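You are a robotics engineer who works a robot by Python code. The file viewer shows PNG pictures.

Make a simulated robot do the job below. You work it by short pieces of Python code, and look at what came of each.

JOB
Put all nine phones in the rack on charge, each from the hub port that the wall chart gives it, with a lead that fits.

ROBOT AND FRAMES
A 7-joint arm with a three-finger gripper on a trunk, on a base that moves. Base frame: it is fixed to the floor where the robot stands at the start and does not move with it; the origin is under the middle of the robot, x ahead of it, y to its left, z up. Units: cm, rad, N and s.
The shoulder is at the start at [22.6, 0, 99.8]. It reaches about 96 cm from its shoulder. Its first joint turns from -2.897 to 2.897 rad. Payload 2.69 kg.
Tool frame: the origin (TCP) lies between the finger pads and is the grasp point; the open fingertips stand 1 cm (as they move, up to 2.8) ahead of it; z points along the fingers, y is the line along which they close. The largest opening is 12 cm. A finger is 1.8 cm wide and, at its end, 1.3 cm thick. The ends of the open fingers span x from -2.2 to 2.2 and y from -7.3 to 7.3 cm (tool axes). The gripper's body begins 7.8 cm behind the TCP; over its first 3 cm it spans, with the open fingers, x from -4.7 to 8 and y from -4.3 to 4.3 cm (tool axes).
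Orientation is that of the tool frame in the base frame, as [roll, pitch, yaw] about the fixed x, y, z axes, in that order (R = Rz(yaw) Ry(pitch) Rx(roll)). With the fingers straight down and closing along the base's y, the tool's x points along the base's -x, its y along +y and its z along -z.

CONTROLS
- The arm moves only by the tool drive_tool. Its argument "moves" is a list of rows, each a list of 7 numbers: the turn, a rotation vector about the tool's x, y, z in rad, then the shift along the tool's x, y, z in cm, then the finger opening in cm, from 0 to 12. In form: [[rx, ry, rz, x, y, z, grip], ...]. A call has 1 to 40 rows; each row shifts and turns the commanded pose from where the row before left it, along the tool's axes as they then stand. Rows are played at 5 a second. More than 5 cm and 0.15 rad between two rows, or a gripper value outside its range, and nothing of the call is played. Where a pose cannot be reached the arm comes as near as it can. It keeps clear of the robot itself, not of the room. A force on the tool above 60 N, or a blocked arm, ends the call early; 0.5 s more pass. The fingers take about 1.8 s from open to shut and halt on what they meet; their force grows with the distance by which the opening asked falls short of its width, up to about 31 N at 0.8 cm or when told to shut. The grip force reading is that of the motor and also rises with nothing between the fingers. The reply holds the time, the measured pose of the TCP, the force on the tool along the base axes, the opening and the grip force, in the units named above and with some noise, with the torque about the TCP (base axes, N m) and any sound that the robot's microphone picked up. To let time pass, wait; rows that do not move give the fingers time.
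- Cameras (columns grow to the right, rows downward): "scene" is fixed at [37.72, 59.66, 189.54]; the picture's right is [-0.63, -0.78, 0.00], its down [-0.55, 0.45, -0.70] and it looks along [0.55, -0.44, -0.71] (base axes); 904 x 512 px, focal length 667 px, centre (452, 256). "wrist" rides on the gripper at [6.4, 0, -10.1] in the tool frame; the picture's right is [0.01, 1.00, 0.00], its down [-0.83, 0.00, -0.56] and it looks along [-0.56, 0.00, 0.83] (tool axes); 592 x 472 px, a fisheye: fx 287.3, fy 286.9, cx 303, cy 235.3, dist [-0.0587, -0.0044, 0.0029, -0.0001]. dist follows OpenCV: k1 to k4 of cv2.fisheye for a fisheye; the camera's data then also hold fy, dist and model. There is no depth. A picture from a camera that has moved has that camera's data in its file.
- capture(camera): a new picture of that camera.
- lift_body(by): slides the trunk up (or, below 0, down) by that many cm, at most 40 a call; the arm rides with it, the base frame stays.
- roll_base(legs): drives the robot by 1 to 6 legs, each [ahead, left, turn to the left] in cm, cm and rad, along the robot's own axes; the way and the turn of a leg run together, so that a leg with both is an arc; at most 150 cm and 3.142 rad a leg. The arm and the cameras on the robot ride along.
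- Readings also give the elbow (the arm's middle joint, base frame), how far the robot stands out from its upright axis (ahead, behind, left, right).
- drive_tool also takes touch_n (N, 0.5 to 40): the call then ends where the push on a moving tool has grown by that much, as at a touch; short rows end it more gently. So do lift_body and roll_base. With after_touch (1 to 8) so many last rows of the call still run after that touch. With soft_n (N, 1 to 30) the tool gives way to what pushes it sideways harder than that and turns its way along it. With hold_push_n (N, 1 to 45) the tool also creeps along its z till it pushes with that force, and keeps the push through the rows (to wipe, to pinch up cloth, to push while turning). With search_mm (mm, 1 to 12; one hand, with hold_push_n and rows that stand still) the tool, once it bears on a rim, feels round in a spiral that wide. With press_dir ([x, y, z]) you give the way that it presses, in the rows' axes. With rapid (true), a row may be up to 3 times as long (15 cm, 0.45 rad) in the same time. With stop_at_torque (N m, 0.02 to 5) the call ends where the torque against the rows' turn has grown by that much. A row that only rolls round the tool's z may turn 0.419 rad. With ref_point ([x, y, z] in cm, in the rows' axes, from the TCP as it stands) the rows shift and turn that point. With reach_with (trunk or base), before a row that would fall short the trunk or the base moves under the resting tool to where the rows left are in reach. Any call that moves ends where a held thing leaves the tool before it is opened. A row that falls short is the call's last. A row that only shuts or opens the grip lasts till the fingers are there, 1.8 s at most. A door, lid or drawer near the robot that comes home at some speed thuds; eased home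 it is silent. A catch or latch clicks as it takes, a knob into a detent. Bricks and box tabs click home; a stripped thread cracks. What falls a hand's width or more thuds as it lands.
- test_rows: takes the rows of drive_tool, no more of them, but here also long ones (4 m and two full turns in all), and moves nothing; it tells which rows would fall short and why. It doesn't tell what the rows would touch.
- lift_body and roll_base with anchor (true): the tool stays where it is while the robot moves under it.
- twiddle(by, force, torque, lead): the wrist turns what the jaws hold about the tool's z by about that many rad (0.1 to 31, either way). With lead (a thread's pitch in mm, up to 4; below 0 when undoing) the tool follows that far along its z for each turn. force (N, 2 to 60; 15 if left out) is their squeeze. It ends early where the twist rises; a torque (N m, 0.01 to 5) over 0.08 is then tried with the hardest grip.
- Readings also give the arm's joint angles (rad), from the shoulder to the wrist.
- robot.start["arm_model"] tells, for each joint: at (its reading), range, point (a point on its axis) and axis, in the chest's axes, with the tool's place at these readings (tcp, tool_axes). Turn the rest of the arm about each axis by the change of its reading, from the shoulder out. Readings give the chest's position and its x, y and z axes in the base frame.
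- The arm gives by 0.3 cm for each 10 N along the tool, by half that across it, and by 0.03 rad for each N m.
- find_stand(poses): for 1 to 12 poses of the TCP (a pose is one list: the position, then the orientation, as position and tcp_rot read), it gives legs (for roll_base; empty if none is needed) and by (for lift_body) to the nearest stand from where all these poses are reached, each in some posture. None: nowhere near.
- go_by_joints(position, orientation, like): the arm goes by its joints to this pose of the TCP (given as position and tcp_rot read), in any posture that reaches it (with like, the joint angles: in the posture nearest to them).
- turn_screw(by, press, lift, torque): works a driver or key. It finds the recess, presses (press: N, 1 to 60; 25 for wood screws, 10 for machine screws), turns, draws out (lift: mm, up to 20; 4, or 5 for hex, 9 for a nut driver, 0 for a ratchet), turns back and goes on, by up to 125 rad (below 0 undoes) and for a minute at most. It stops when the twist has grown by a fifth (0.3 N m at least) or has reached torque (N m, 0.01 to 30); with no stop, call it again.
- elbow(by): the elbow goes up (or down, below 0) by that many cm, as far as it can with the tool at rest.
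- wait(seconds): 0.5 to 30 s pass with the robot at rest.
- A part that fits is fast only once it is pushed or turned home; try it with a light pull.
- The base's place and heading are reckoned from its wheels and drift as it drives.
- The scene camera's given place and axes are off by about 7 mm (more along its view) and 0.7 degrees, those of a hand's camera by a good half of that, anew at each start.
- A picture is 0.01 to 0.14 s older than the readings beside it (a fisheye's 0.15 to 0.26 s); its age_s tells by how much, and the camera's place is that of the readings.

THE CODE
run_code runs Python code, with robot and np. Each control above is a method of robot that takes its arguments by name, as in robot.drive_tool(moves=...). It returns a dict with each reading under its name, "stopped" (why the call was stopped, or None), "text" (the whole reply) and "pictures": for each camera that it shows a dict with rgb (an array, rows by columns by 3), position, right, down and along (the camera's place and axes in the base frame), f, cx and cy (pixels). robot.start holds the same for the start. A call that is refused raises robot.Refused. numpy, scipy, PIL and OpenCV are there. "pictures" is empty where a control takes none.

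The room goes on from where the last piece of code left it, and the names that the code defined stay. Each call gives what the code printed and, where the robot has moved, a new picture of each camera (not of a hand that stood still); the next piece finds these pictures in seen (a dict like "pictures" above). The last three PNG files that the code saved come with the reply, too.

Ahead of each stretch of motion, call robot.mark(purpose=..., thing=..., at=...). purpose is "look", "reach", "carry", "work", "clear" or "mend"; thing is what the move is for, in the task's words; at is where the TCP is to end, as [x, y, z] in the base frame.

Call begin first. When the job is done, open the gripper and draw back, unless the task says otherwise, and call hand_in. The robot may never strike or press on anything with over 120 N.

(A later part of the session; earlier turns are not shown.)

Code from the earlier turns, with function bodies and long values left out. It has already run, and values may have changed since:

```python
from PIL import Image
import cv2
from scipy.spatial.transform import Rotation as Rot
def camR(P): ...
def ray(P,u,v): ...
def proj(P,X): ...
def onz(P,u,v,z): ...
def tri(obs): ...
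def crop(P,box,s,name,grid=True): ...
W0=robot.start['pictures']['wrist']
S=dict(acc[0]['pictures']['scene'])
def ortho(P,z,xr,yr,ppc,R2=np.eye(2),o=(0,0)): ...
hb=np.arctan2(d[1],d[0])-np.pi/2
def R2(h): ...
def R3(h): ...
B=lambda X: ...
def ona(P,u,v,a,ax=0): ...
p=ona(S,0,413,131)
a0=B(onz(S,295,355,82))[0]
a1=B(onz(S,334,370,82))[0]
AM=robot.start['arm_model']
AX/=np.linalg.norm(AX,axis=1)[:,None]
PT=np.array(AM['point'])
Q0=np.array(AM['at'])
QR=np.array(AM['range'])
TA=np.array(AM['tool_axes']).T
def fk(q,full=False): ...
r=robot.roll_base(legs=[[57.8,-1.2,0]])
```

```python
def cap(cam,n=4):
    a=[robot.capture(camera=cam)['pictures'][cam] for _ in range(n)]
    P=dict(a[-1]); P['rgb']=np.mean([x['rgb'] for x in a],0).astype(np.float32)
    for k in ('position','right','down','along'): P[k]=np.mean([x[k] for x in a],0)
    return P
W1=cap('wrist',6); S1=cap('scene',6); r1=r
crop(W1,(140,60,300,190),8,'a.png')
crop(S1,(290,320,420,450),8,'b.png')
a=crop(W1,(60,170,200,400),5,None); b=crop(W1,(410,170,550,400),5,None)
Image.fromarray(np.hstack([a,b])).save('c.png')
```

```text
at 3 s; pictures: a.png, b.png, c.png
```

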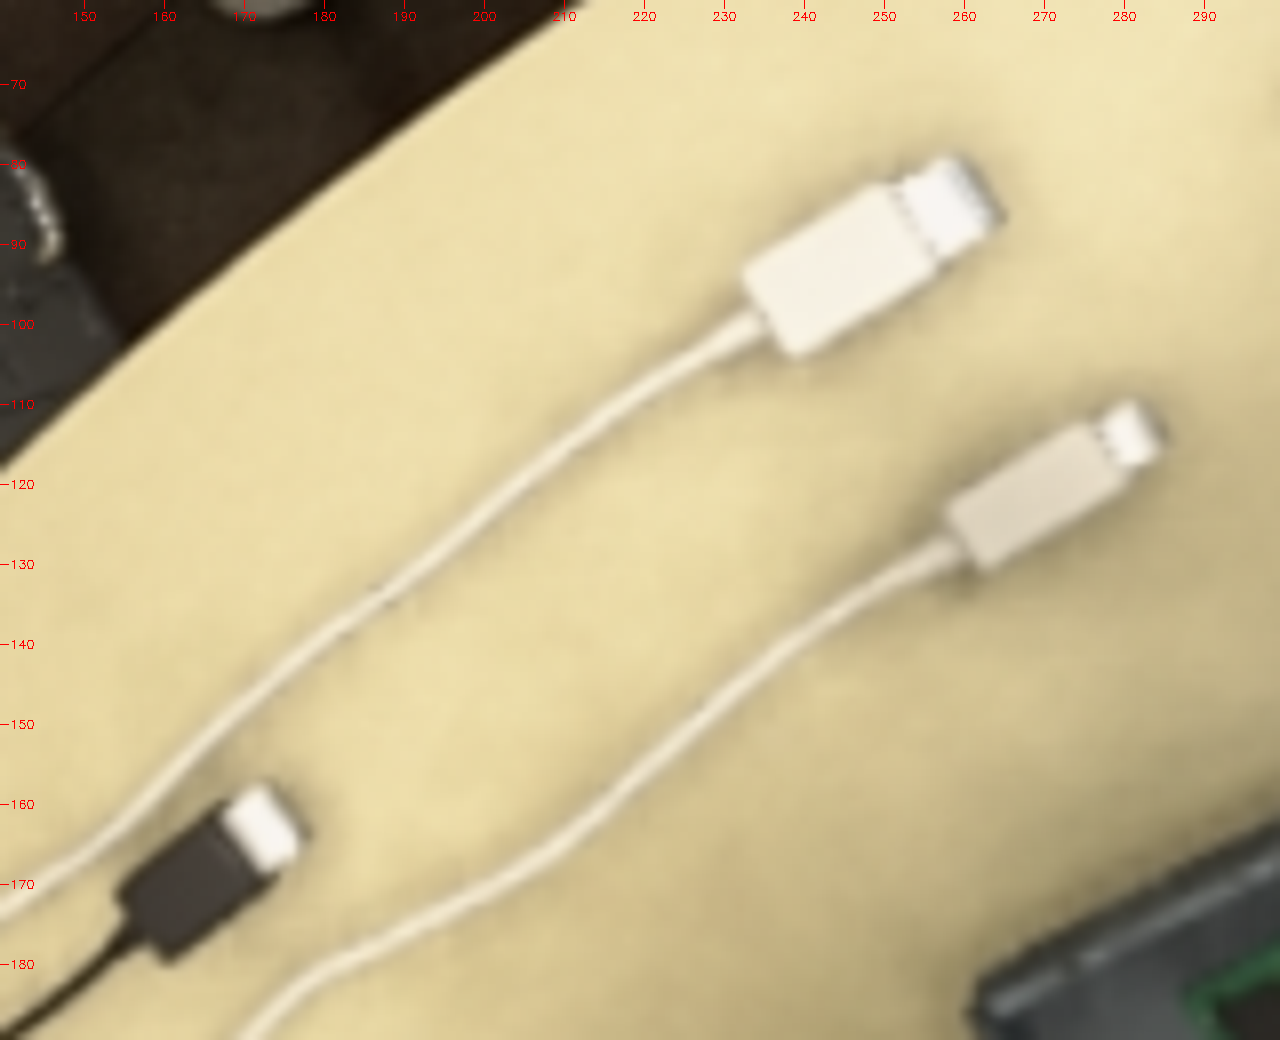

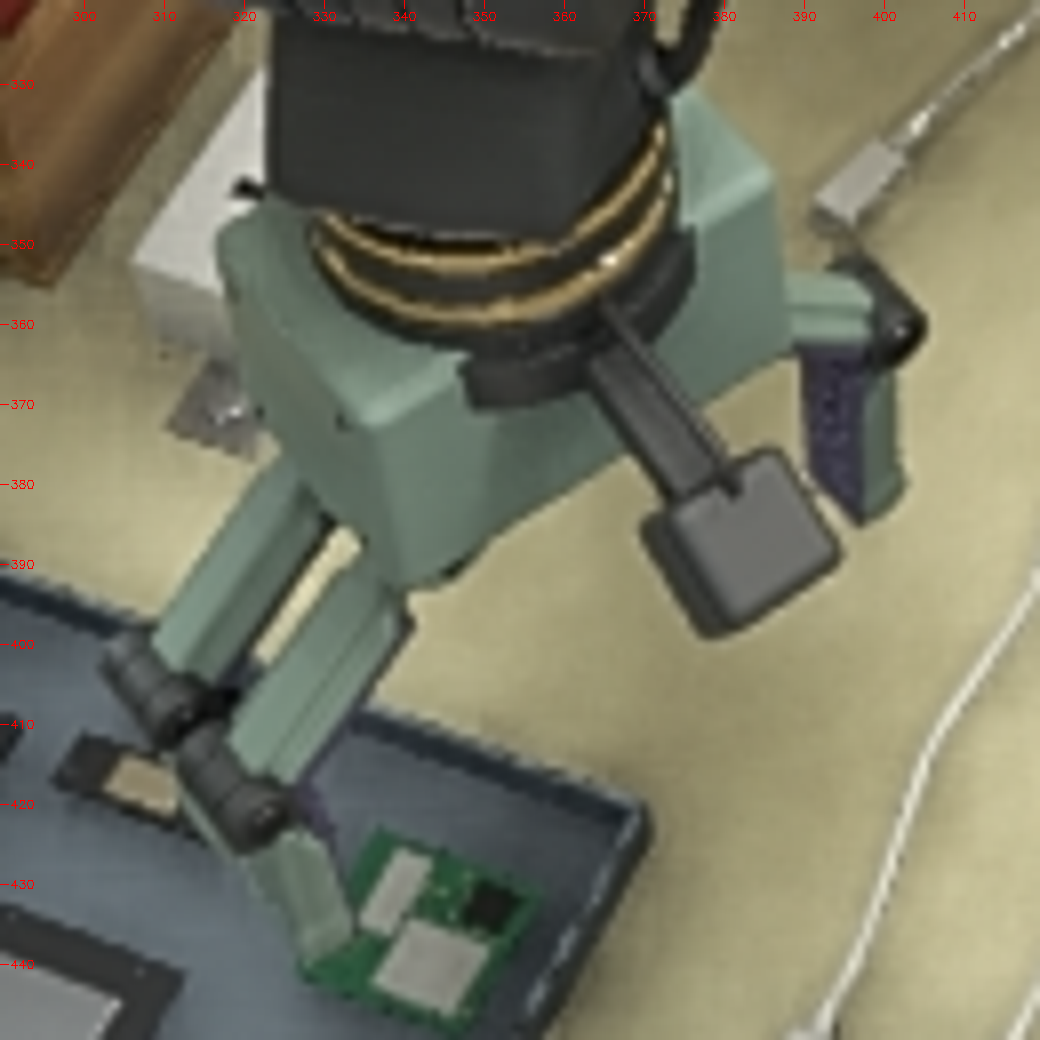

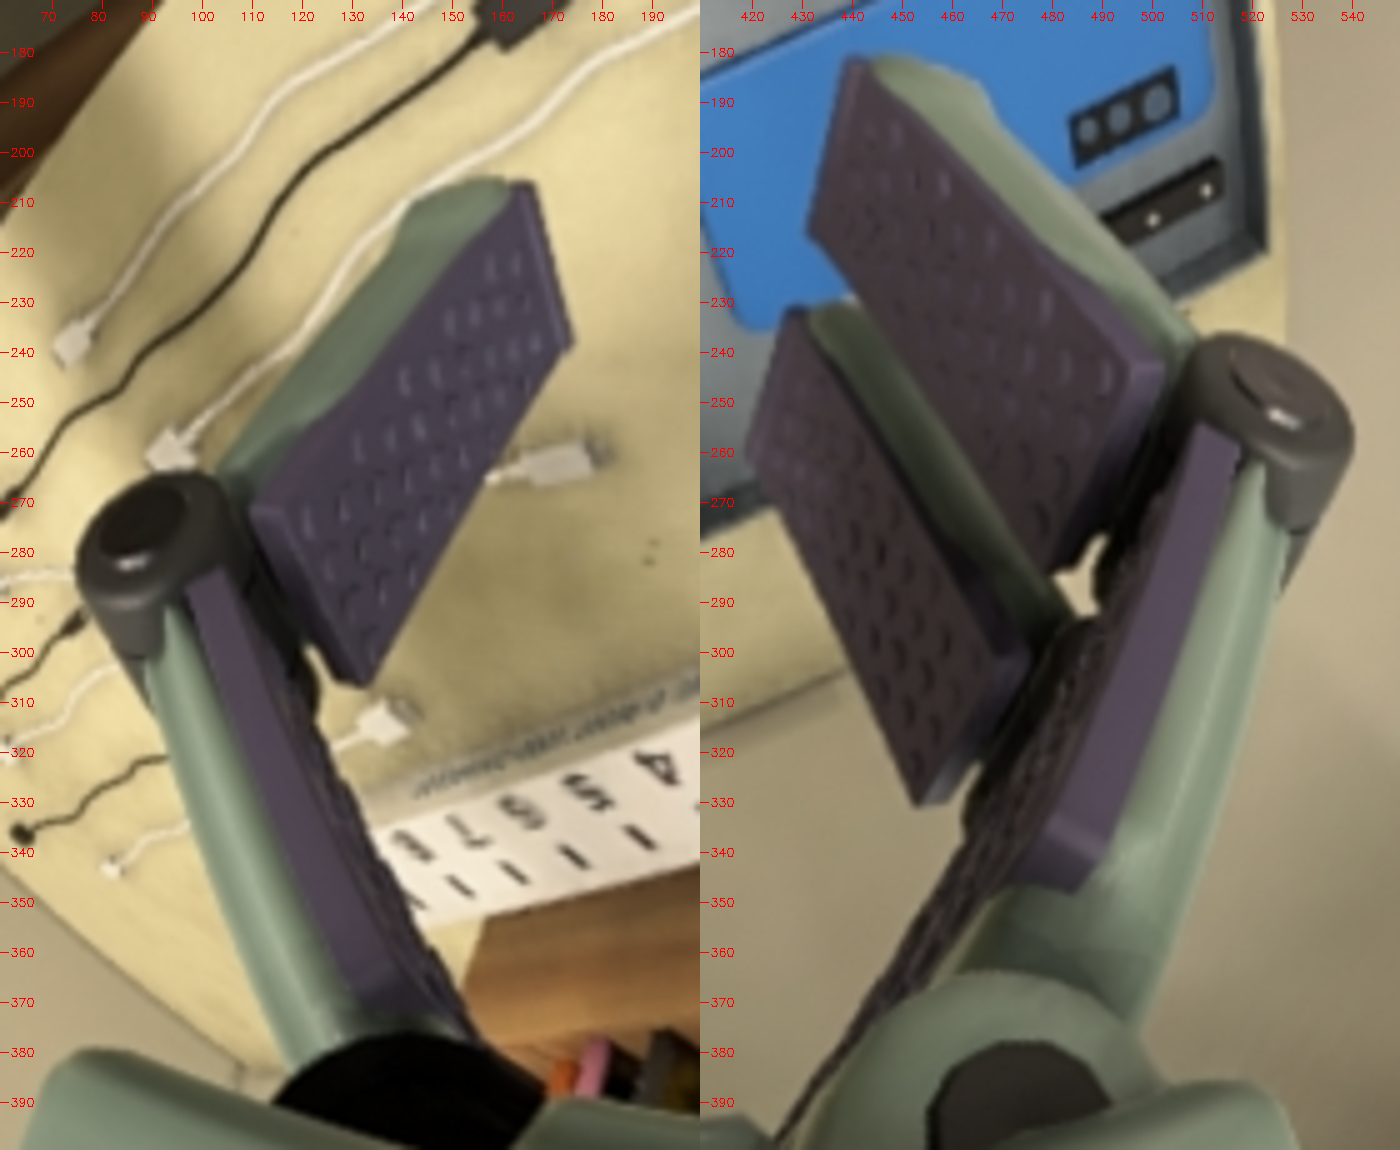

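```python
def Rof(r): return Rot.from_euler('xyz',r['tcp_rot']).as_matrix()
def toolcam(P,r):
    R=Rof(r);p=np.array(r['position']);Q=dict(P)
    Q['position']=R.T@(np.array(P['position'])-p)
    for k in ('right','down','along'): Q[k]=R.T@np.array(P[k])
    return Q
TC=toolcam(W1,r1); print({k:TC[k] for k in ('position','right','down','along')})
T0=toolcam(W0,robot.start); print({k:T0[k] for k in ('position','right','down','along')})
def onax(P,u,v,ax,val):
    d=ray(P,u,v); o=np.asarray(P['position']); return o+d*(val-o[ax])/d[ax]
for n,(u,v),y in [('Ltip+',(166,206),-6),('Ltip-',(174,238),-6),('Lroot+',(114,272),-6),('Lroot-',(134,306),-6),
                  ('R1tip+',(438.5,181),6),('R1tip-',(431,216),6),('R1root+',(496,243),6),('R1root-',(479,284),6),('R2tip+',(426,231),6),('R2tip-',(418.5,260),6),('R2root+',(469,300),6),('R2root-',(453,331),6)]:
    print(n,onax(TC,u,v,1,y))
for s,w in [((383,494),(317,73)),((430.5,396),(163.5,170)),((412,459),(244.5,93.5)),((388.5,456),(269,121.5)),((370,421),(262,185)),((318,371),(281,286.5))]:
    print(tri([(S,*s),(W1,*w)]))
for pts in ([(232.3,93.5),(239,104.3),(256.5,93),(250,82.3),(257.5,79),(263.5,87.5)],[(257.3,123.3),(263,131),(280.5,119),(275.3,112),(280.5,109.5),(284.8,115)]):
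    print(np.array([B(onz(W1,u,v,82.8)) for u,v in pts]))
```

```text
{'position': array([  6.54 ,   0.006, -10.273]), 'right': array([0.006, 1.   , 0.001]), 'down': array([-0.832,  0.005, -0.555]), 'along': array([-0.555,  0.002,  0.832])}
{'position': array([  6.51 ,  -0.085, -10.3  ]), 'right': array([0.004, 1.   , 0.   ]), 'down': array([-0.83 ,  0.003, -0.557]), 'along': array([-0.557,  0.002,  0.83 ])}
Ltip+ [ 1.241 -6.    -0.067]
Ltip- [-0.454 -6.    -0.08 ]
Lroot+ [ 1.398 -6.    -4.74 ]
Lroot- [-0.334 -6.    -4.589]
R1tip+ [2.269 6.    0.507]
R1tip- [0.493 6.    0.469]
R1root+ [ 2.371  6.    -4.399]
R1root- [ 0.7    6.    -4.443]
R2tip+ [-0.418  6.     0.585]
R2tip- [-2.154  6.     0.512]
R2root+ [-0.177  6.    -4.344]
R2root- [-1.911  6.    -4.403]
(array([82.882, 36.794, 83.443]), [array([ 5.719, -0.56 ]), array([8.241, 4.894])])
(array([89.63 , 22.699, 90.84 ]), [array([-0.003, -0.48 ]), array([ 0.599, -0.82 ])])
(array([84.386, 29.994, 85.557]), [array([ 3.833, -2.129]), array([7.809, 0.889])])
(array([87.897, 32.161, 83.7  ]), [array([ 5.481, -1.263]), array([8.777, 3.572])])
(array([95.973, 30.716, 82.257]), [array([5.219, 1.072]), array([5.861, 5.856])])
(array([116.291,  31.415,  76.56 ]), [array([ 0.464, -1.28 ]), array([ 1.238, -1.035])])
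[[ 86.879 -17.917  82.8  ]
 [ 88.297 -17.954  82.8  ]
 [ 88.244 -15.778  82.8  ]
 [ 86.868 -15.738  82.8  ]
 [ 86.979 -14.911  82.8  ]
 [ 88.113 -14.868  82.8  ]]
[[ 91.134 -17.429  82.8  ]
 [ 92.179 -17.363  82.8  ]
 [ 91.982 -15.122  82.8  ]
 [ 91.048 -15.195  82.8  ]
 [ 91.086 -14.601  82.8  ]
 [ 91.828 -14.522  82.8  ]]
at 3 s; pictures: none, as the robot has not moved
```

```python
ST=toolcam(S1,r1); print(ST['position'])
def overlay(P,box,s,polys,name,col=(0,255,255)):
    a=crop(P,box,s,None)
    for pl in polys:
        pl=np.asarray(pl,float)
        uv=(proj(P,pl)-np.array(box[:2])+0.5)*s
        if len(pl)==1: cv2.circle(a,tuple(int(x) for x in uv[0]),3,col,1)
        else: cv2.polylines(a,[np.round(uv*16).astype(np.int32)],False,col,1,cv2.LINE_AA,4)
    if name: Image.fromarray(a).save(name)
    return a
def rect(x0,x1,y,z0,z1): return [(x0,y,z0),(x1,y,z0),(x1,y,z1),(x0,y,z1),(x0,y,z0)]
def rz(x0,x1,y0,y1,z): return [(x0,y0,z),(x1,y0,z),(x1,y1,z),(x0,y1,z),(x0,y0,z)]
polys=[rect(-.9,.9,-6,-4,1),rect(.4,2.2,6,-4,1),rect(-2.2,-.4,6,-4,1),rz(-4.7,4.7,-4.3,4.3,-7.8),rz(-4.7,4.7,-4.3,4.3,-13),[(6.4,0,-10.1)],[(0,0,-23.5)],[(0,0,-16.5)]]
overlay(ST,(280,250,430,460),6,polys,'a.png')
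for u,v in [(316.5,349),(336,371.5),(386,341),(375,331)]:
    print([onax(ST,u,v,2,z) for z in (-11,-12,-13,-14)])
```

```text
[ 50.902  25.383 -87.479]
[array([ -5.567,   4.258, -11.   ]), array([ -4.829,   4.534, -12.   ]), array([ -4.09,   4.81, -13.  ]), array([ -3.352,   5.087, -14.   ])]
[array([ -0.555,   4.16 , -11.   ]), array([  0.118,   4.438, -12.   ]), array([  0.79 ,   4.715, -13.   ]), array([  1.463,   4.993, -14.   ])]
[array([ -0.527,  -4.213, -11.   ]), array([  0.146,  -3.826, -12.   ]), array([  0.818,  -3.439, -13.   ]), array([  1.49 ,  -3.052, -14.   ])]
[array([ -3.021,  -4.017, -11.   ]), array([ -2.316,  -3.632, -12.   ]), array([ -1.611,  -3.248, -13.   ]), array([ -0.906,  -2.863, -14.   ])]
at 3 s; pictures: a.png
```

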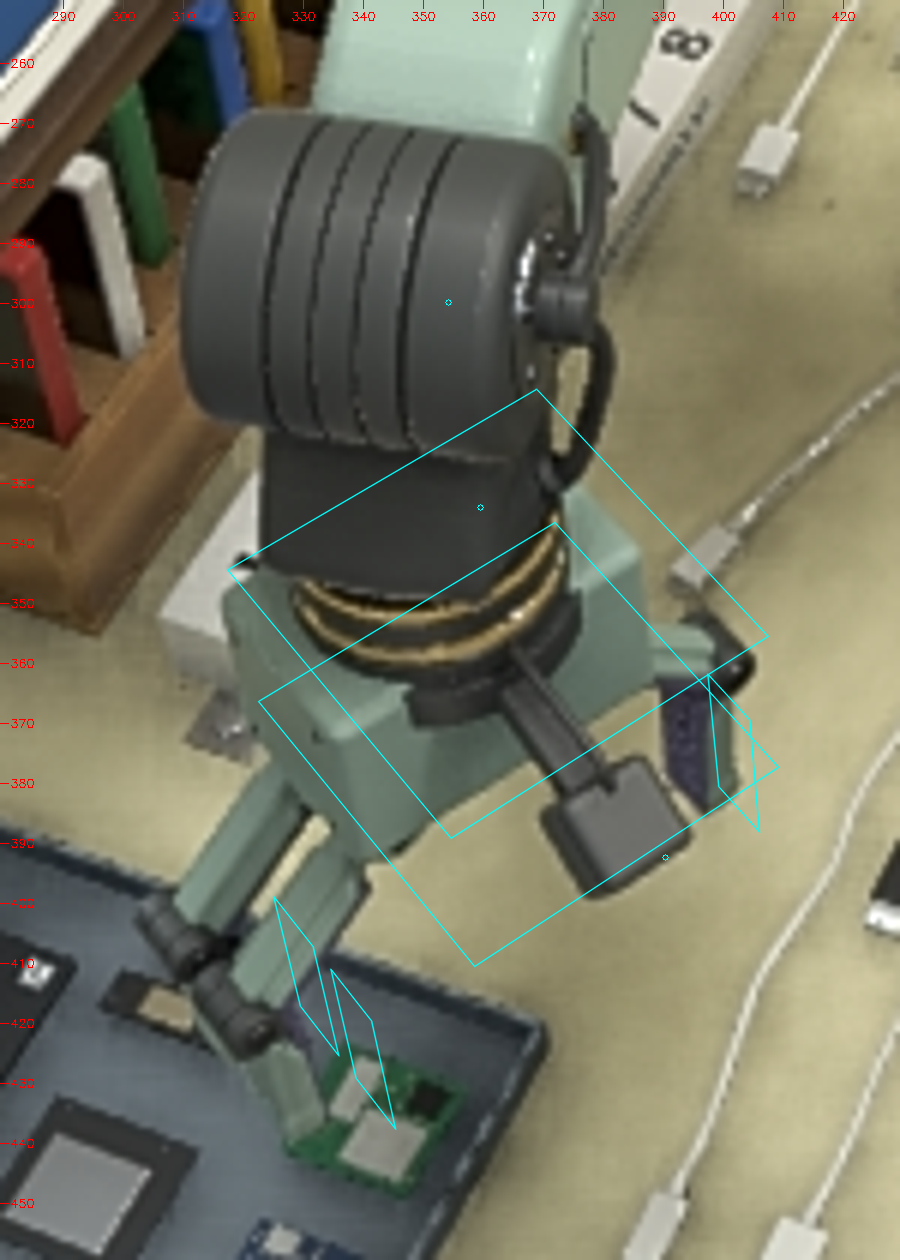

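```python
hb=np.radians(29.5)
RB=R3(hb)
def B(X): return np.asarray(X,float)@RB
def W(X): return np.asarray(X,float)@RB.T
def ori(yaw,tilt,roll=0):
    # bench frame; yaw: heading (deg) of the tool's -x when vertical; tilt: fingers swung from straight down toward that heading
    R0=np.array([[-1,0,0],[0,1,0],[0,0,-1.]]).T
    return R3(np.radians(yaw))@Rot.from_euler('y',-np.radians(tilt)).as_matrix()@Rot.from_euler('x',np.radians(roll)).as_matrix()@R0
print(ori(90,80))
CH=np.array(r1['chest position']);CR=np.array(r1['chest axes']).T
def fkb(q):
    p,R,pts,axs=fk(q,True)
    return B(CH+CR@p),RB.T@CR@R,B(CH+pts@CR.T),B(axs@CR.T)
def ik(p,R,q,it=100,rest=None,k=0.0):
    q=np.array(q,float)
    for i in range(it):
        pp,RR,pts,axs=fkb(q)
        e=np.r_[(p-pp)/30,Rot.from_matrix(R@RR.T).as_rotvec()]
        J=np.vstack([np.cross(axs,pp-pts).T/30,axs.T])
        Ji=J.T@np.linalg.inv(J@J.T+1e-4*np.eye(6))
        dq=Ji@e
        if rest is not None and i<it-10: dq+=k*(np.eye(7)-Ji@J)@(rest-q)
        m=np.abs(dq).max()
        q=np.clip(q+dq*min(1,0.2/max(m,1e-9)),QR[:,0],QR[:,1])
        if m<1e-5:break
    return q,np.linalg.norm(e[:3])*30,np.linalg.norm(e[3:])
print(fkb(r1['joint angles'])[:2],B(r1['position']))
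def path_rows(p0,R0,g0,wps,vmax=4.0,wmax=0.14):
    # wps: list of (p,R,grip) in bench frame; straight pieces
    rows=[];poses=[];p=np.array(p0,float);R=R0;g=g0
    for wp in wps:
        p1,R1,g1=np.array(wp[0],float),wp[1],wp[2]
        v=wp[3] if len(wp)>3 else vmax
        rv=Rot.from_matrix(R.T@R1).as_rotvec()
        n=max(1,int(np.ceil(max(np.linalg.norm(p1-p)/v,np.linalg.norm(rv)/wmax)-1e-6)))
        ps,Rs,gs=p.copy(),R.copy(),g
        for i in range(1,n+1):
            pn=ps+(p1-ps)*i/n;Rn=Rs@Rot.from_rotvec(rv*i/n).as_matrix();g=gs+(g1-gs)*i/n
            rows.append([*Rot.from_matrix(R.T@Rn).as_rotvec(),*(R.T@(pn-p)),float(np.clip(g,0,12))]);p,R=pn,Rn;poses.append((p,R))
    return [[float(x) for x in r_] for r_ in rows],poses
p0=B(r1['position']);R0=RB.T@Rof(r1)
for name,wps in dict(ccw=[((97,-42,102),ori(40,0),6),((107,-57,100),ori(90,0),3)],cw=[((96,-28,102),ori(-120,0),8),((98,-44,102),ori(-200,0),5),((107,-57,100),ori(-270,0),3)]).items():
    rows,poses=path_rows(p0,R0,12,wps); q=r1['joint angles']
    for p,R in poses: q,e1,e2=ik(p,R,q)
    print(name,len(rows),q,e1,e2,fkb(q)[2][3])
    t=robot.test_rows(moves=rows); print(t)
```

```text
[[-0.    -1.     0.   ]
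 [-0.174  0.     0.985]
 [-0.985  0.    -0.174]]
(array([ 94.204, -13.443, 101.977]), array([[-0.873,  0.487,  0.001],
       [ 0.487,  0.873,  0.   ],
       [-0.   ,  0.001, -1.   ]])) [ 94.22  -13.496 101.97 ]
ccw 16 [ 0.635  1.531 -0.852  1.76  -1.264  2.007 -3.002] 7.837427968853385 1.0091154405731684 [ 86.459 -72.354 100.683]
{'stopped': None, 'text': 'would fall short: row 12, 13, 14, 15, 16 (row 12: joint 6, 7 at its end (1 is at the shoulder); short by 2.4 cm and 0.122 rad; another posture of the arm reaches the last pose; with reach_with the robot looks for a place from which the rows are in reach)', 'would fall short': 'row 12, 13, 14, 15, 16 (row 12: joint 6, 7 at its end (1 is at the shoulder); short by 2.4 cm and 0.122 rad; another posture of the arm reaches the last pose; with reach_with the robot looks for a place from which the rows are in reach)', 'pictures': {}}
cw 31 [ 1.034  2.164 -1.311  1.9   -0.929  1.592  2.013] 0.0002189796815673401 1.2593272338104328e-05 [ 73.314 -69.851 120.658]
{'stopped': None, 'text': 'every row is in reach', 'every row is in reach': '', 'pictures': {}}
at 3 s; pictures: scene, wrist
```

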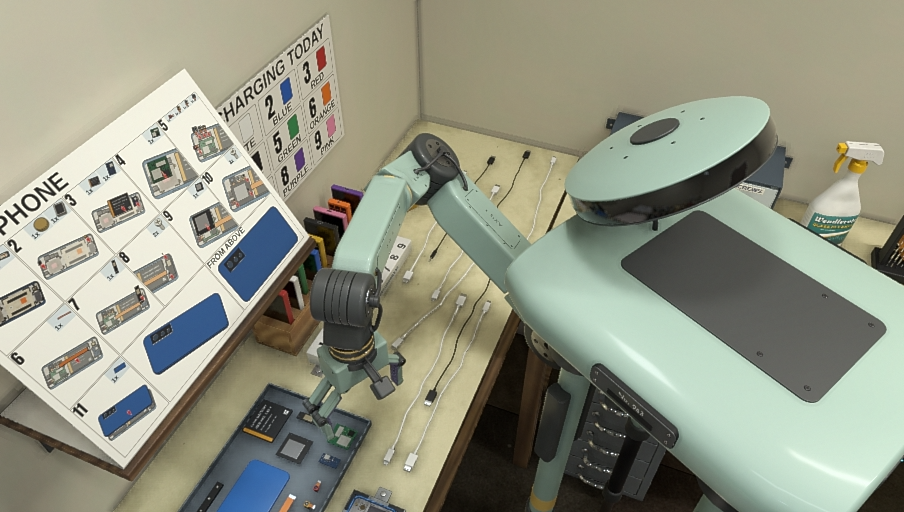

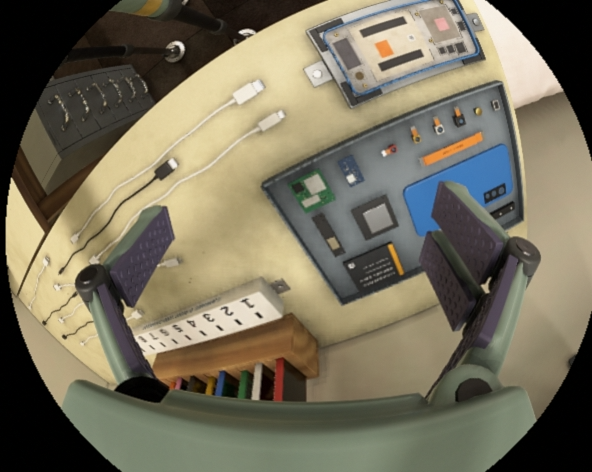

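```python
SH=B(CH+CR@np.array([10,0,0.]))
print('shoulder',SH)
def wrap(x): return (x+np.pi)%(2*np.pi)-np.pi
def Rz_(a): c,s=np.cos(a),np.sin(a); return np.array([[c,-s,0],[s,c,0],[0,0,1]])
def Ry_(a): c,s=np.cos(a),np.sin(a); return np.array([[c,0,s],[0,1,0],[-s,0,c]])
RC=RB.T@CR
def aik(p,R,sw,branch=1):
    # sw: swivel, 0 = elbow up, + = elbow to the right
    w=RC.T@(p-23.54*R[:,2]-SH); Rt=RC.T@R; L=np.hypot(36,3.527); d=np.linalg.norm(w)
    if d>2*L-0.3: return None
    al=np.arctan2(3.527,36); q4=2*np.arccos(d/2/L)+2*al
    n=w/d; up=np.array([0,0,1.])-n*n[2]; up/=np.linalg.norm(up); rt=np.cross(n,up)
    e=np.cos(sw)*up+np.sin(sw)*rt
    return None
def sols(p,R,n=60):
    out=[]
    rng=np.random.default_rng(0)
    for i in range(n):
        q0=np.array([rng.uniform(-.5,1.8),rng.uniform(1.2,2.1),rng.uniform(-2.5,2.5),1.5,rng.uniform(-2.5,2.5),rng.choice([-1.3,1.3]),rng.uniform(-2.5,2.5)])
        q,e1,e2=ik(np.array(p,float),R,q0,40)
        if e1<0.05 and e2<0.003: out.append(q)
    return out
keys={'pick+ (108,-56)':((108,-56,85),ori(90,5)),'pick- (97,-106)':((97,-106,85),ori(-90,5)),'pick- (95,-54)':((95,-54,85),ori(-90,5)),'pick+ (90,-18)':((90,-18,85),ori(90,5)),'pick 180':((95,-50,85),ori(180,5)),'pick 0':((95,-50,85),ori(0,5)),
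 'hub1 R':((115,-33,88),ori(90,78)),'hub9 R':((115,-64,88),ori(90,78)),'ph9 R':((125,-64,98),ori(90,70)),'ph2 R':((125,-38,98),ori(90,70)),'ph1 L':((125,-30,98),ori(-90,80)),'hub9 L':((115,-60,88),ori(-90,78)),'ph5 F':((123,-47,98),ori(0,80))}
for k,(p,R) in keys.items():
    ss=sols(p,R,30); print(k,len(ss))
    for br in (1,-1):
        s=[q for q in ss if q[5]*br>0 and q[2]<0 and fkb(q)[2][3][2]>95]
        s.sort(key=lambda q:-fkb(q)[2][3][2])
        for q in s[:1]+s[-1:]: print('   ',br,q,fkb(q)[2][3])
```

```text
shoulder [ 69.132 -40.617  99.773]
pick+ (108,-56) 15
    1 [ 0.955  2.164 -1.701  2.047 -0.986  1.174  1.988] [ 75.78  -70.179 119.526]
    1 [ 0.878  1.418 -1.235  2.047 -1.481  1.885  2.232] [ 78.906 -75.174  95.465]
    -1 [ 0.959  2.136 -1.681  2.047  2.131 -1.199 -1.136] [ 75.723 -70.711 118.725]
    -1 [ 0.921  1.563 -1.33   2.047  1.748 -1.736 -0.93 ] [ 77.545 -75.79  100.354]
pick- (97,-106) 17
    1 [ 0.982  1.543 -1.141  0.735 -1.979  1.77  -2.394] [ 75.179 -76.275 100.262]
    1 [ 0.931  1.462 -0.885  0.735 -2.242  1.853 -2.445] [ 76.526 -75.983  98.071]
    -1 [ 0.997  1.824 -1.893  0.734  1.917 -1.489  0.756] [ 74.727 -75.454 107.731]
    -1 [ 0.816  1.369 -0.486  0.734  0.479 -1.945  0.578] [ 79.432 -75.042  95.633]
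pick- (95,-54) 17
    1 [ 1.178  1.71  -1.302  2.496 -1.331  1.682 -0.741] [ 68.378 -76.288 105.715]
    1 [ 1.178  1.71  -1.302  2.496 -1.331  1.682 -0.741] [ 68.378 -76.288 105.715]
    -1 [ 1.279  2.164 -1.422  2.496  1.985 -1.243  2.252] [ 66.14  -70.222 120.336]
    -1 [ 1.185  1.739 -1.31   2.496  1.82  -1.654  2.394] [ 68.142 -76.106 106.689]
pick+ (90,-18) 11
    1 [-0.081  1.536 -1.252  2.465 -1.382  1.718 -2.663] [103.284 -52.529  99.634]
    1 [-0.081  1.536 -1.252  2.465 -1.382  1.718 -2.663] [103.284 -52.529  99.634]
    -1 [ 0.063  2.164 -1.445  2.465  2.029 -1.107  0.275] [ 95.892 -53.723 120.277]
    -1 [ 0.063  2.164 -1.445  2.465  2.029 -1.107  0.275] [ 95.892 -53.723 120.277]
pick 180 17
    1 [ 1.162  2.164 -1.449  2.46  -1.027  1.257  0.711] [ 69.639 -70.42  120.261]
    1 [ 1.162  2.164 -1.449  2.46  -1.027  1.257  0.711] [ 69.639 -70.42  120.261]
    -1 [ 1.074  1.728 -1.321  2.46   1.933 -1.657 -2.237] [ 72.095 -76.073 106.284]
    -1 [ 1.074  1.728 -1.321  2.46   1.933 -1.657 -2.237] [ 72.095 -76.073 106.284]
pick 0 0
hub1 R 14
    1 [ 0.534  2.04  -2.187  1.853  0.545  1.032  0.911] [ 88.239 -67.712 114.231]
    1 [ 0.678  1.777 -1.915  1.853  0.133  0.933  1.247] [ 85.464 -72.287 105.98 ]
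    -1 [ 0.639  1.869 -2.     1.853 -2.862 -0.954 -2.016] [ 86.324 -71.082 108.968]
    -1 [ 0.639  1.869 -2.     1.853 -2.862 -0.954 -2.016] [ 86.324 -71.082 108.968]
hub9 R 9
    1 [ 0.563  1.92  -2.566  1.065  0.482  1.85   0.905] [ 87.455 -70.307 109.316]
    1 [ 0.758  1.704 -2.022  1.065  0.055  1.774  1.19 ] [ 82.85  -73.926 103.031]
    -1 [ 0.673  1.829 -2.296  1.064 -2.862 -1.799 -2.103] [ 84.968 -72.386 106.717]
    -1 [ 0.673  1.829 -2.296  1.064 -2.862 -1.799 -2.103] [ 84.968 -72.386 106.717]
ph9 R 0
ph2 R 12
    1 [ 0.397  2.135 -2.158  1.405  0.441  1.283  1.259] [ 90.825 -63.601 117.363]
    1 [ 0.522  1.569 -1.405  1.405 -0.451  1.287  1.862] [ 90.608 -69.717 100.284]
    -1 [ 0.458  2.039 -1.999  1.404 -2.862 -1.245 -1.775] [ 90.359 -65.806 114.712]
    -1 [ 0.458  2.039 -1.999  1.404 -2.862 -1.245 -1.775] [ 90.359 -65.806 114.712]
ph1 L 7
hub9 L 16
    1 [ 0.108  2.127 -2.263  1.94  -1.833  2.007 -0.486] [ 96.578 -56.806 116.888]
    1 [ 0.108  2.127 -2.263  1.94  -1.833  2.007 -0.486] [ 96.578 -56.806 116.888]
    -1 [ 0.073  2.161 -2.312  1.94   1.345 -1.964  2.668] [ 96.633 -55.636 117.84 ]
    -1 [ 0.109  2.127 -2.262  1.94   1.309 -2.007  2.656] [ 96.581 -56.815 116.873]
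ph5 F 18
    -1 [ 0.89   2.164 -1.725  2.438  0.109 -0.912  2.114] [ 77.686 -69.731 119.458]
    -1 [ 0.914  1.577 -1.495  2.438  0.293 -1.035  1.413] [ 77.885 -75.708 100.276]
at 3 s; pictures: none, as the robot has not moved
```

```python
a=[robot.capture(camera='wrist') for _ in range(12)]
print(a[0]['text']); ps=np.array([x['pictures']['wrist']['position'] for x in a]); print(ps.std(0), np.array([x['pictures']['wrist']['along'] for x in a]).std(0))
LOG=[]; PICS={}
cur=dict(r=r1,g=12.0)
def pose(r=None):
    r=r or cur['r']; return B(r['position']),RB.T@Rof(r)
def ytr(R):
    y=R[:,1]; yaw=np.degrees(np.arctan2(y[1],y[0]))-90; M=ori(yaw,0).T@R
    roll=np.degrees(np.arcsin(y[2])); tilt=np.degrees(np.arctan2(-M[0,2],M[2,2]))
    return np.array([(yaw+180)%360-180,tilt,roll])
def show(r):
    p,R=pose(r)
    print('t',r['time'],'p',p,'ytr',ytr(R),'F',B(r['wrist_force']),'T',B(r['torque']),'open',r['opening'],r['grip_force'],'\n  q',r['joint angles'],'elbow',B(r['elbow']),'stop',r['stopped'])
    std=('time','position','tcp_rot','wrist_force','torque','opening','grip_force','joint angles','elbow','trunk','robot x','stands out','chest')
    for l in r['text'].split('\n'):
        if not l.startswith(std): print('  >>',l)
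def drive(rows,**kw):
    r=robot.drive_tool(moves=rows,**kw); cur['r']=r; cur['g']=rows[-1][6]; LOG.append((rows,kw,{k:v for k,v in r.items() if k!='pictures'})); show(r); return r
def snap(name,n=5):
    P=cap('wrist',n); P['r']={k:v for k,v in cur['r'].items() if k!='pictures'}; PICS[name]=P; return P
PICS['w1']=dict(W1,r={k:v for k,v in r1.items() if k!='pictures'})
robot.mark(purpose="reach",thing="USB plug of the first white lead",at=list(W((108,-58,100))))
p0,R0=pose()
rows,poses=path_rows(p0,R0,12,[((96,-30,102),ori(-110,0),7)])
drive(rows); snap('w2')
Image.fromarray(PICS['w2']['rgb'].astype(np.uint8)).resize((1184,944),Image.BICUBIC).save('a.png')
```

```text
taken
[0. 0. 0.] [0. 0. 0.]
t 6.1 p [ 96.191 -30.156 101.97 ] ytr [-109.921   -0.344    0.149] F [-0.901 -0.984 -0.3  ] T [-0.001 -0.022 -0.02 ] open 6.98 0.1 
  q [0.457, 2.026, -0.949, 2.211, -0.834, 1.721, 0.23] elbow [ 89.426 -64.796 117.86 ] stop None
  >> joints allow a turn about the tool's z of: [2.793, -3.316]
at 6 s; pictures: scene, wrist, a.png
```

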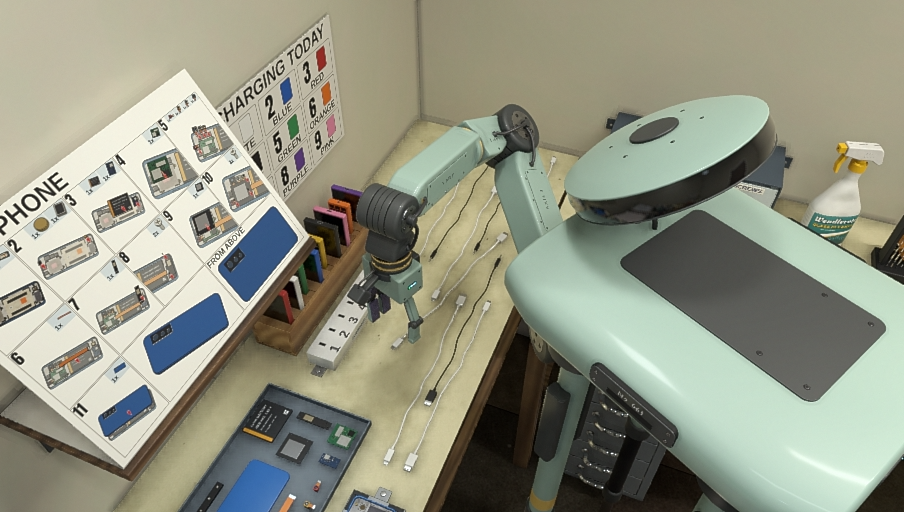

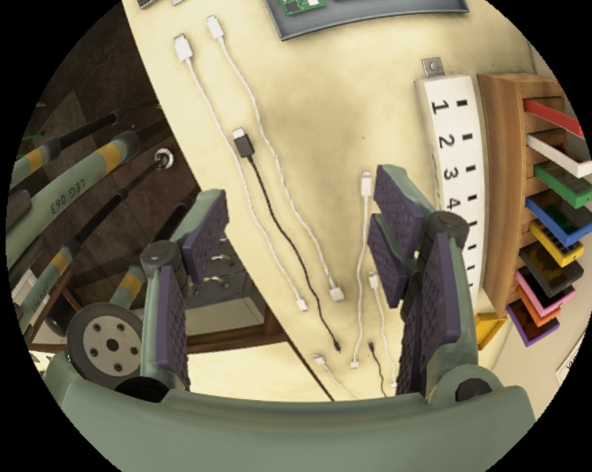

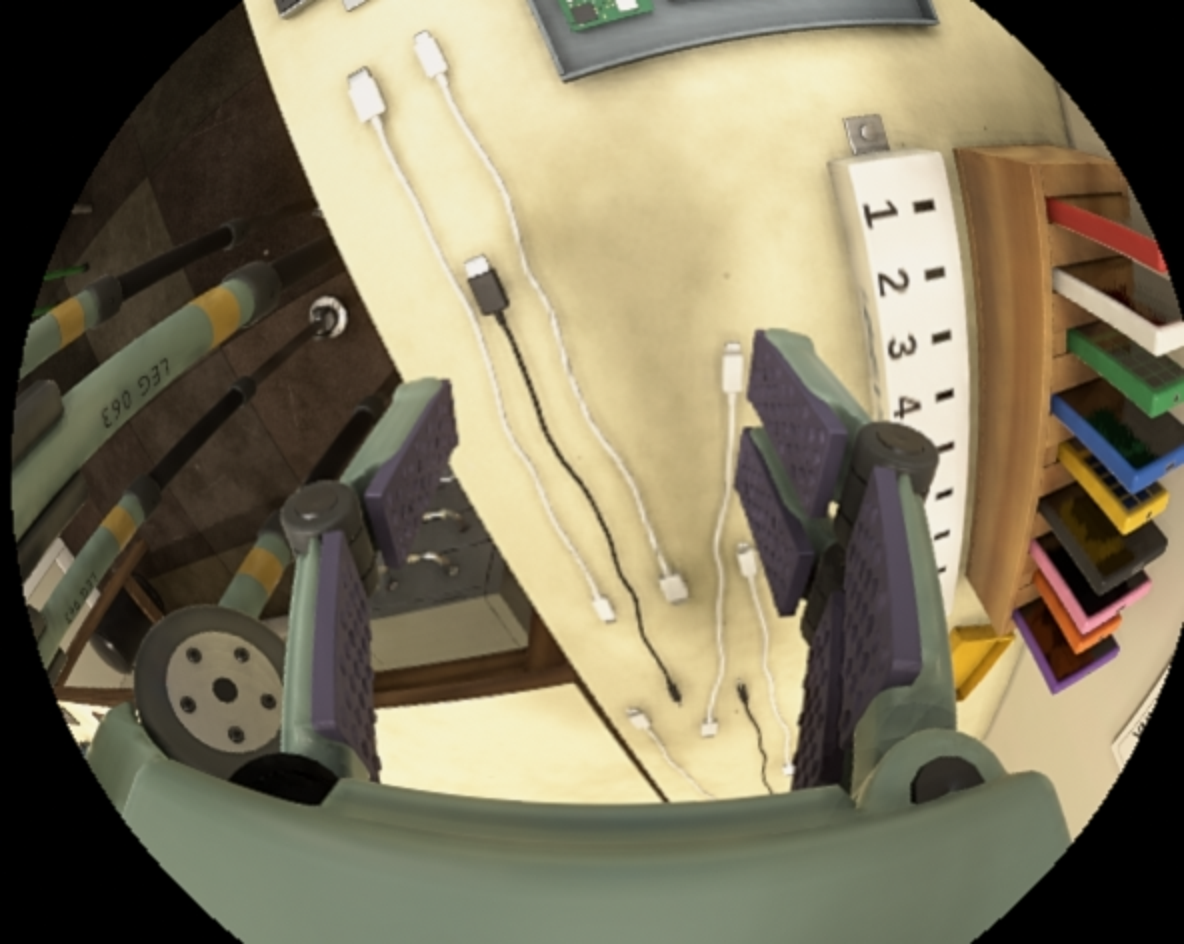

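```python
p0,R0=pose()
rows,poses=path_rows(p0,R0,7,[((100,-47,101),ori(-200,0),4)])
drive(rows); snap('w3'); S3=cap('scene',5)
rows,poses=path_rows(*poses[-1],4,[((107.5,-57.5,99),ori(-270,0),2.8)])
drive(rows); snap('w4'); S4=cap('scene',5)
Image.fromarray(PICS['w3']['rgb'].astype(np.uint8)).resize((1184,944),Image.BICUBIC).save('a.png')
Image.fromarray(PICS['w4']['rgb'].astype(np.uint8)).resize((1184,944),Image.BICUBIC).save('b.png')
Image.fromarray(np.hstack([crop(S3,(380,130,500,290),6,None),crop(S4,(350,90,470,250),6,None)])).save('c.png')
for k,P in PICS.items():
    T=toolcam(P,P['r']); p,R=fkb(P['r']['joint angles'])[:2]
    print(k,T['position'],T['along'],R.T@(B(P['position'])-p),R.T@B(P['along']),P['r']['chest position'])
```

```text
t 9.5 p [ 99.865 -46.792 101.09 ] ytr [160.069   0.286   0.149] F [0.557 0.374 0.7  ] T [-0.012  0.019  0.01 ] open 3.97 0.3 
  q [0.96, 2.005, -1.012, 2.162, -0.89, 1.74, 1.225] elbow [ 75.563 -71.855 116.51 ] stop None
  >> joints allow a turn about the tool's z of: [1.745, -4.363]
t 11.8 p [107.097 -57.283  99.34 ] ytr [89.935 -0.458  0.435] F [-0.023 -0.447 -0.2  ] T [-0.005 -0.009 -0.03 ] open 2.77 0.1 
  q [0.976, 2.005, -1.236, 1.906, -1.051, 1.724, 2.105] elbow [ 75.278 -72.521 116.05 ] stop None
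  >> joints allow a turn about the tool's z of: [0.873, -5.236]
w1 [  6.54    0.006 -10.273] [-0.555  0.002  0.832] [  6.487  -0.031 -10.275] [-0.554  0.002  0.833] [70.17, -1.36, 99.77]
w2 [  6.381  -0.164 -10.192] [-0.555  0.002  0.832] [  6.335  -0.064 -10.241] [-0.556  0.003  0.831] [70.29, -1.35, 99.86]
w3 [  6.528  -0.02  -10.353] [-0.555  0.006  0.832] [  6.631  -0.029 -10.245] [-0.555  0.006  0.832] [70.34, -1.34, 99.79]
w4 [  6.319   0.015 -10.32 ] [-0.555  0.001  0.832] [  6.387  -0.054 -10.311] [-0.556  0.003  0.831] [70.33, -1.34, 99.79]
at 12 s; pictures: scene, wrist, a.png, b.png, c.png
```

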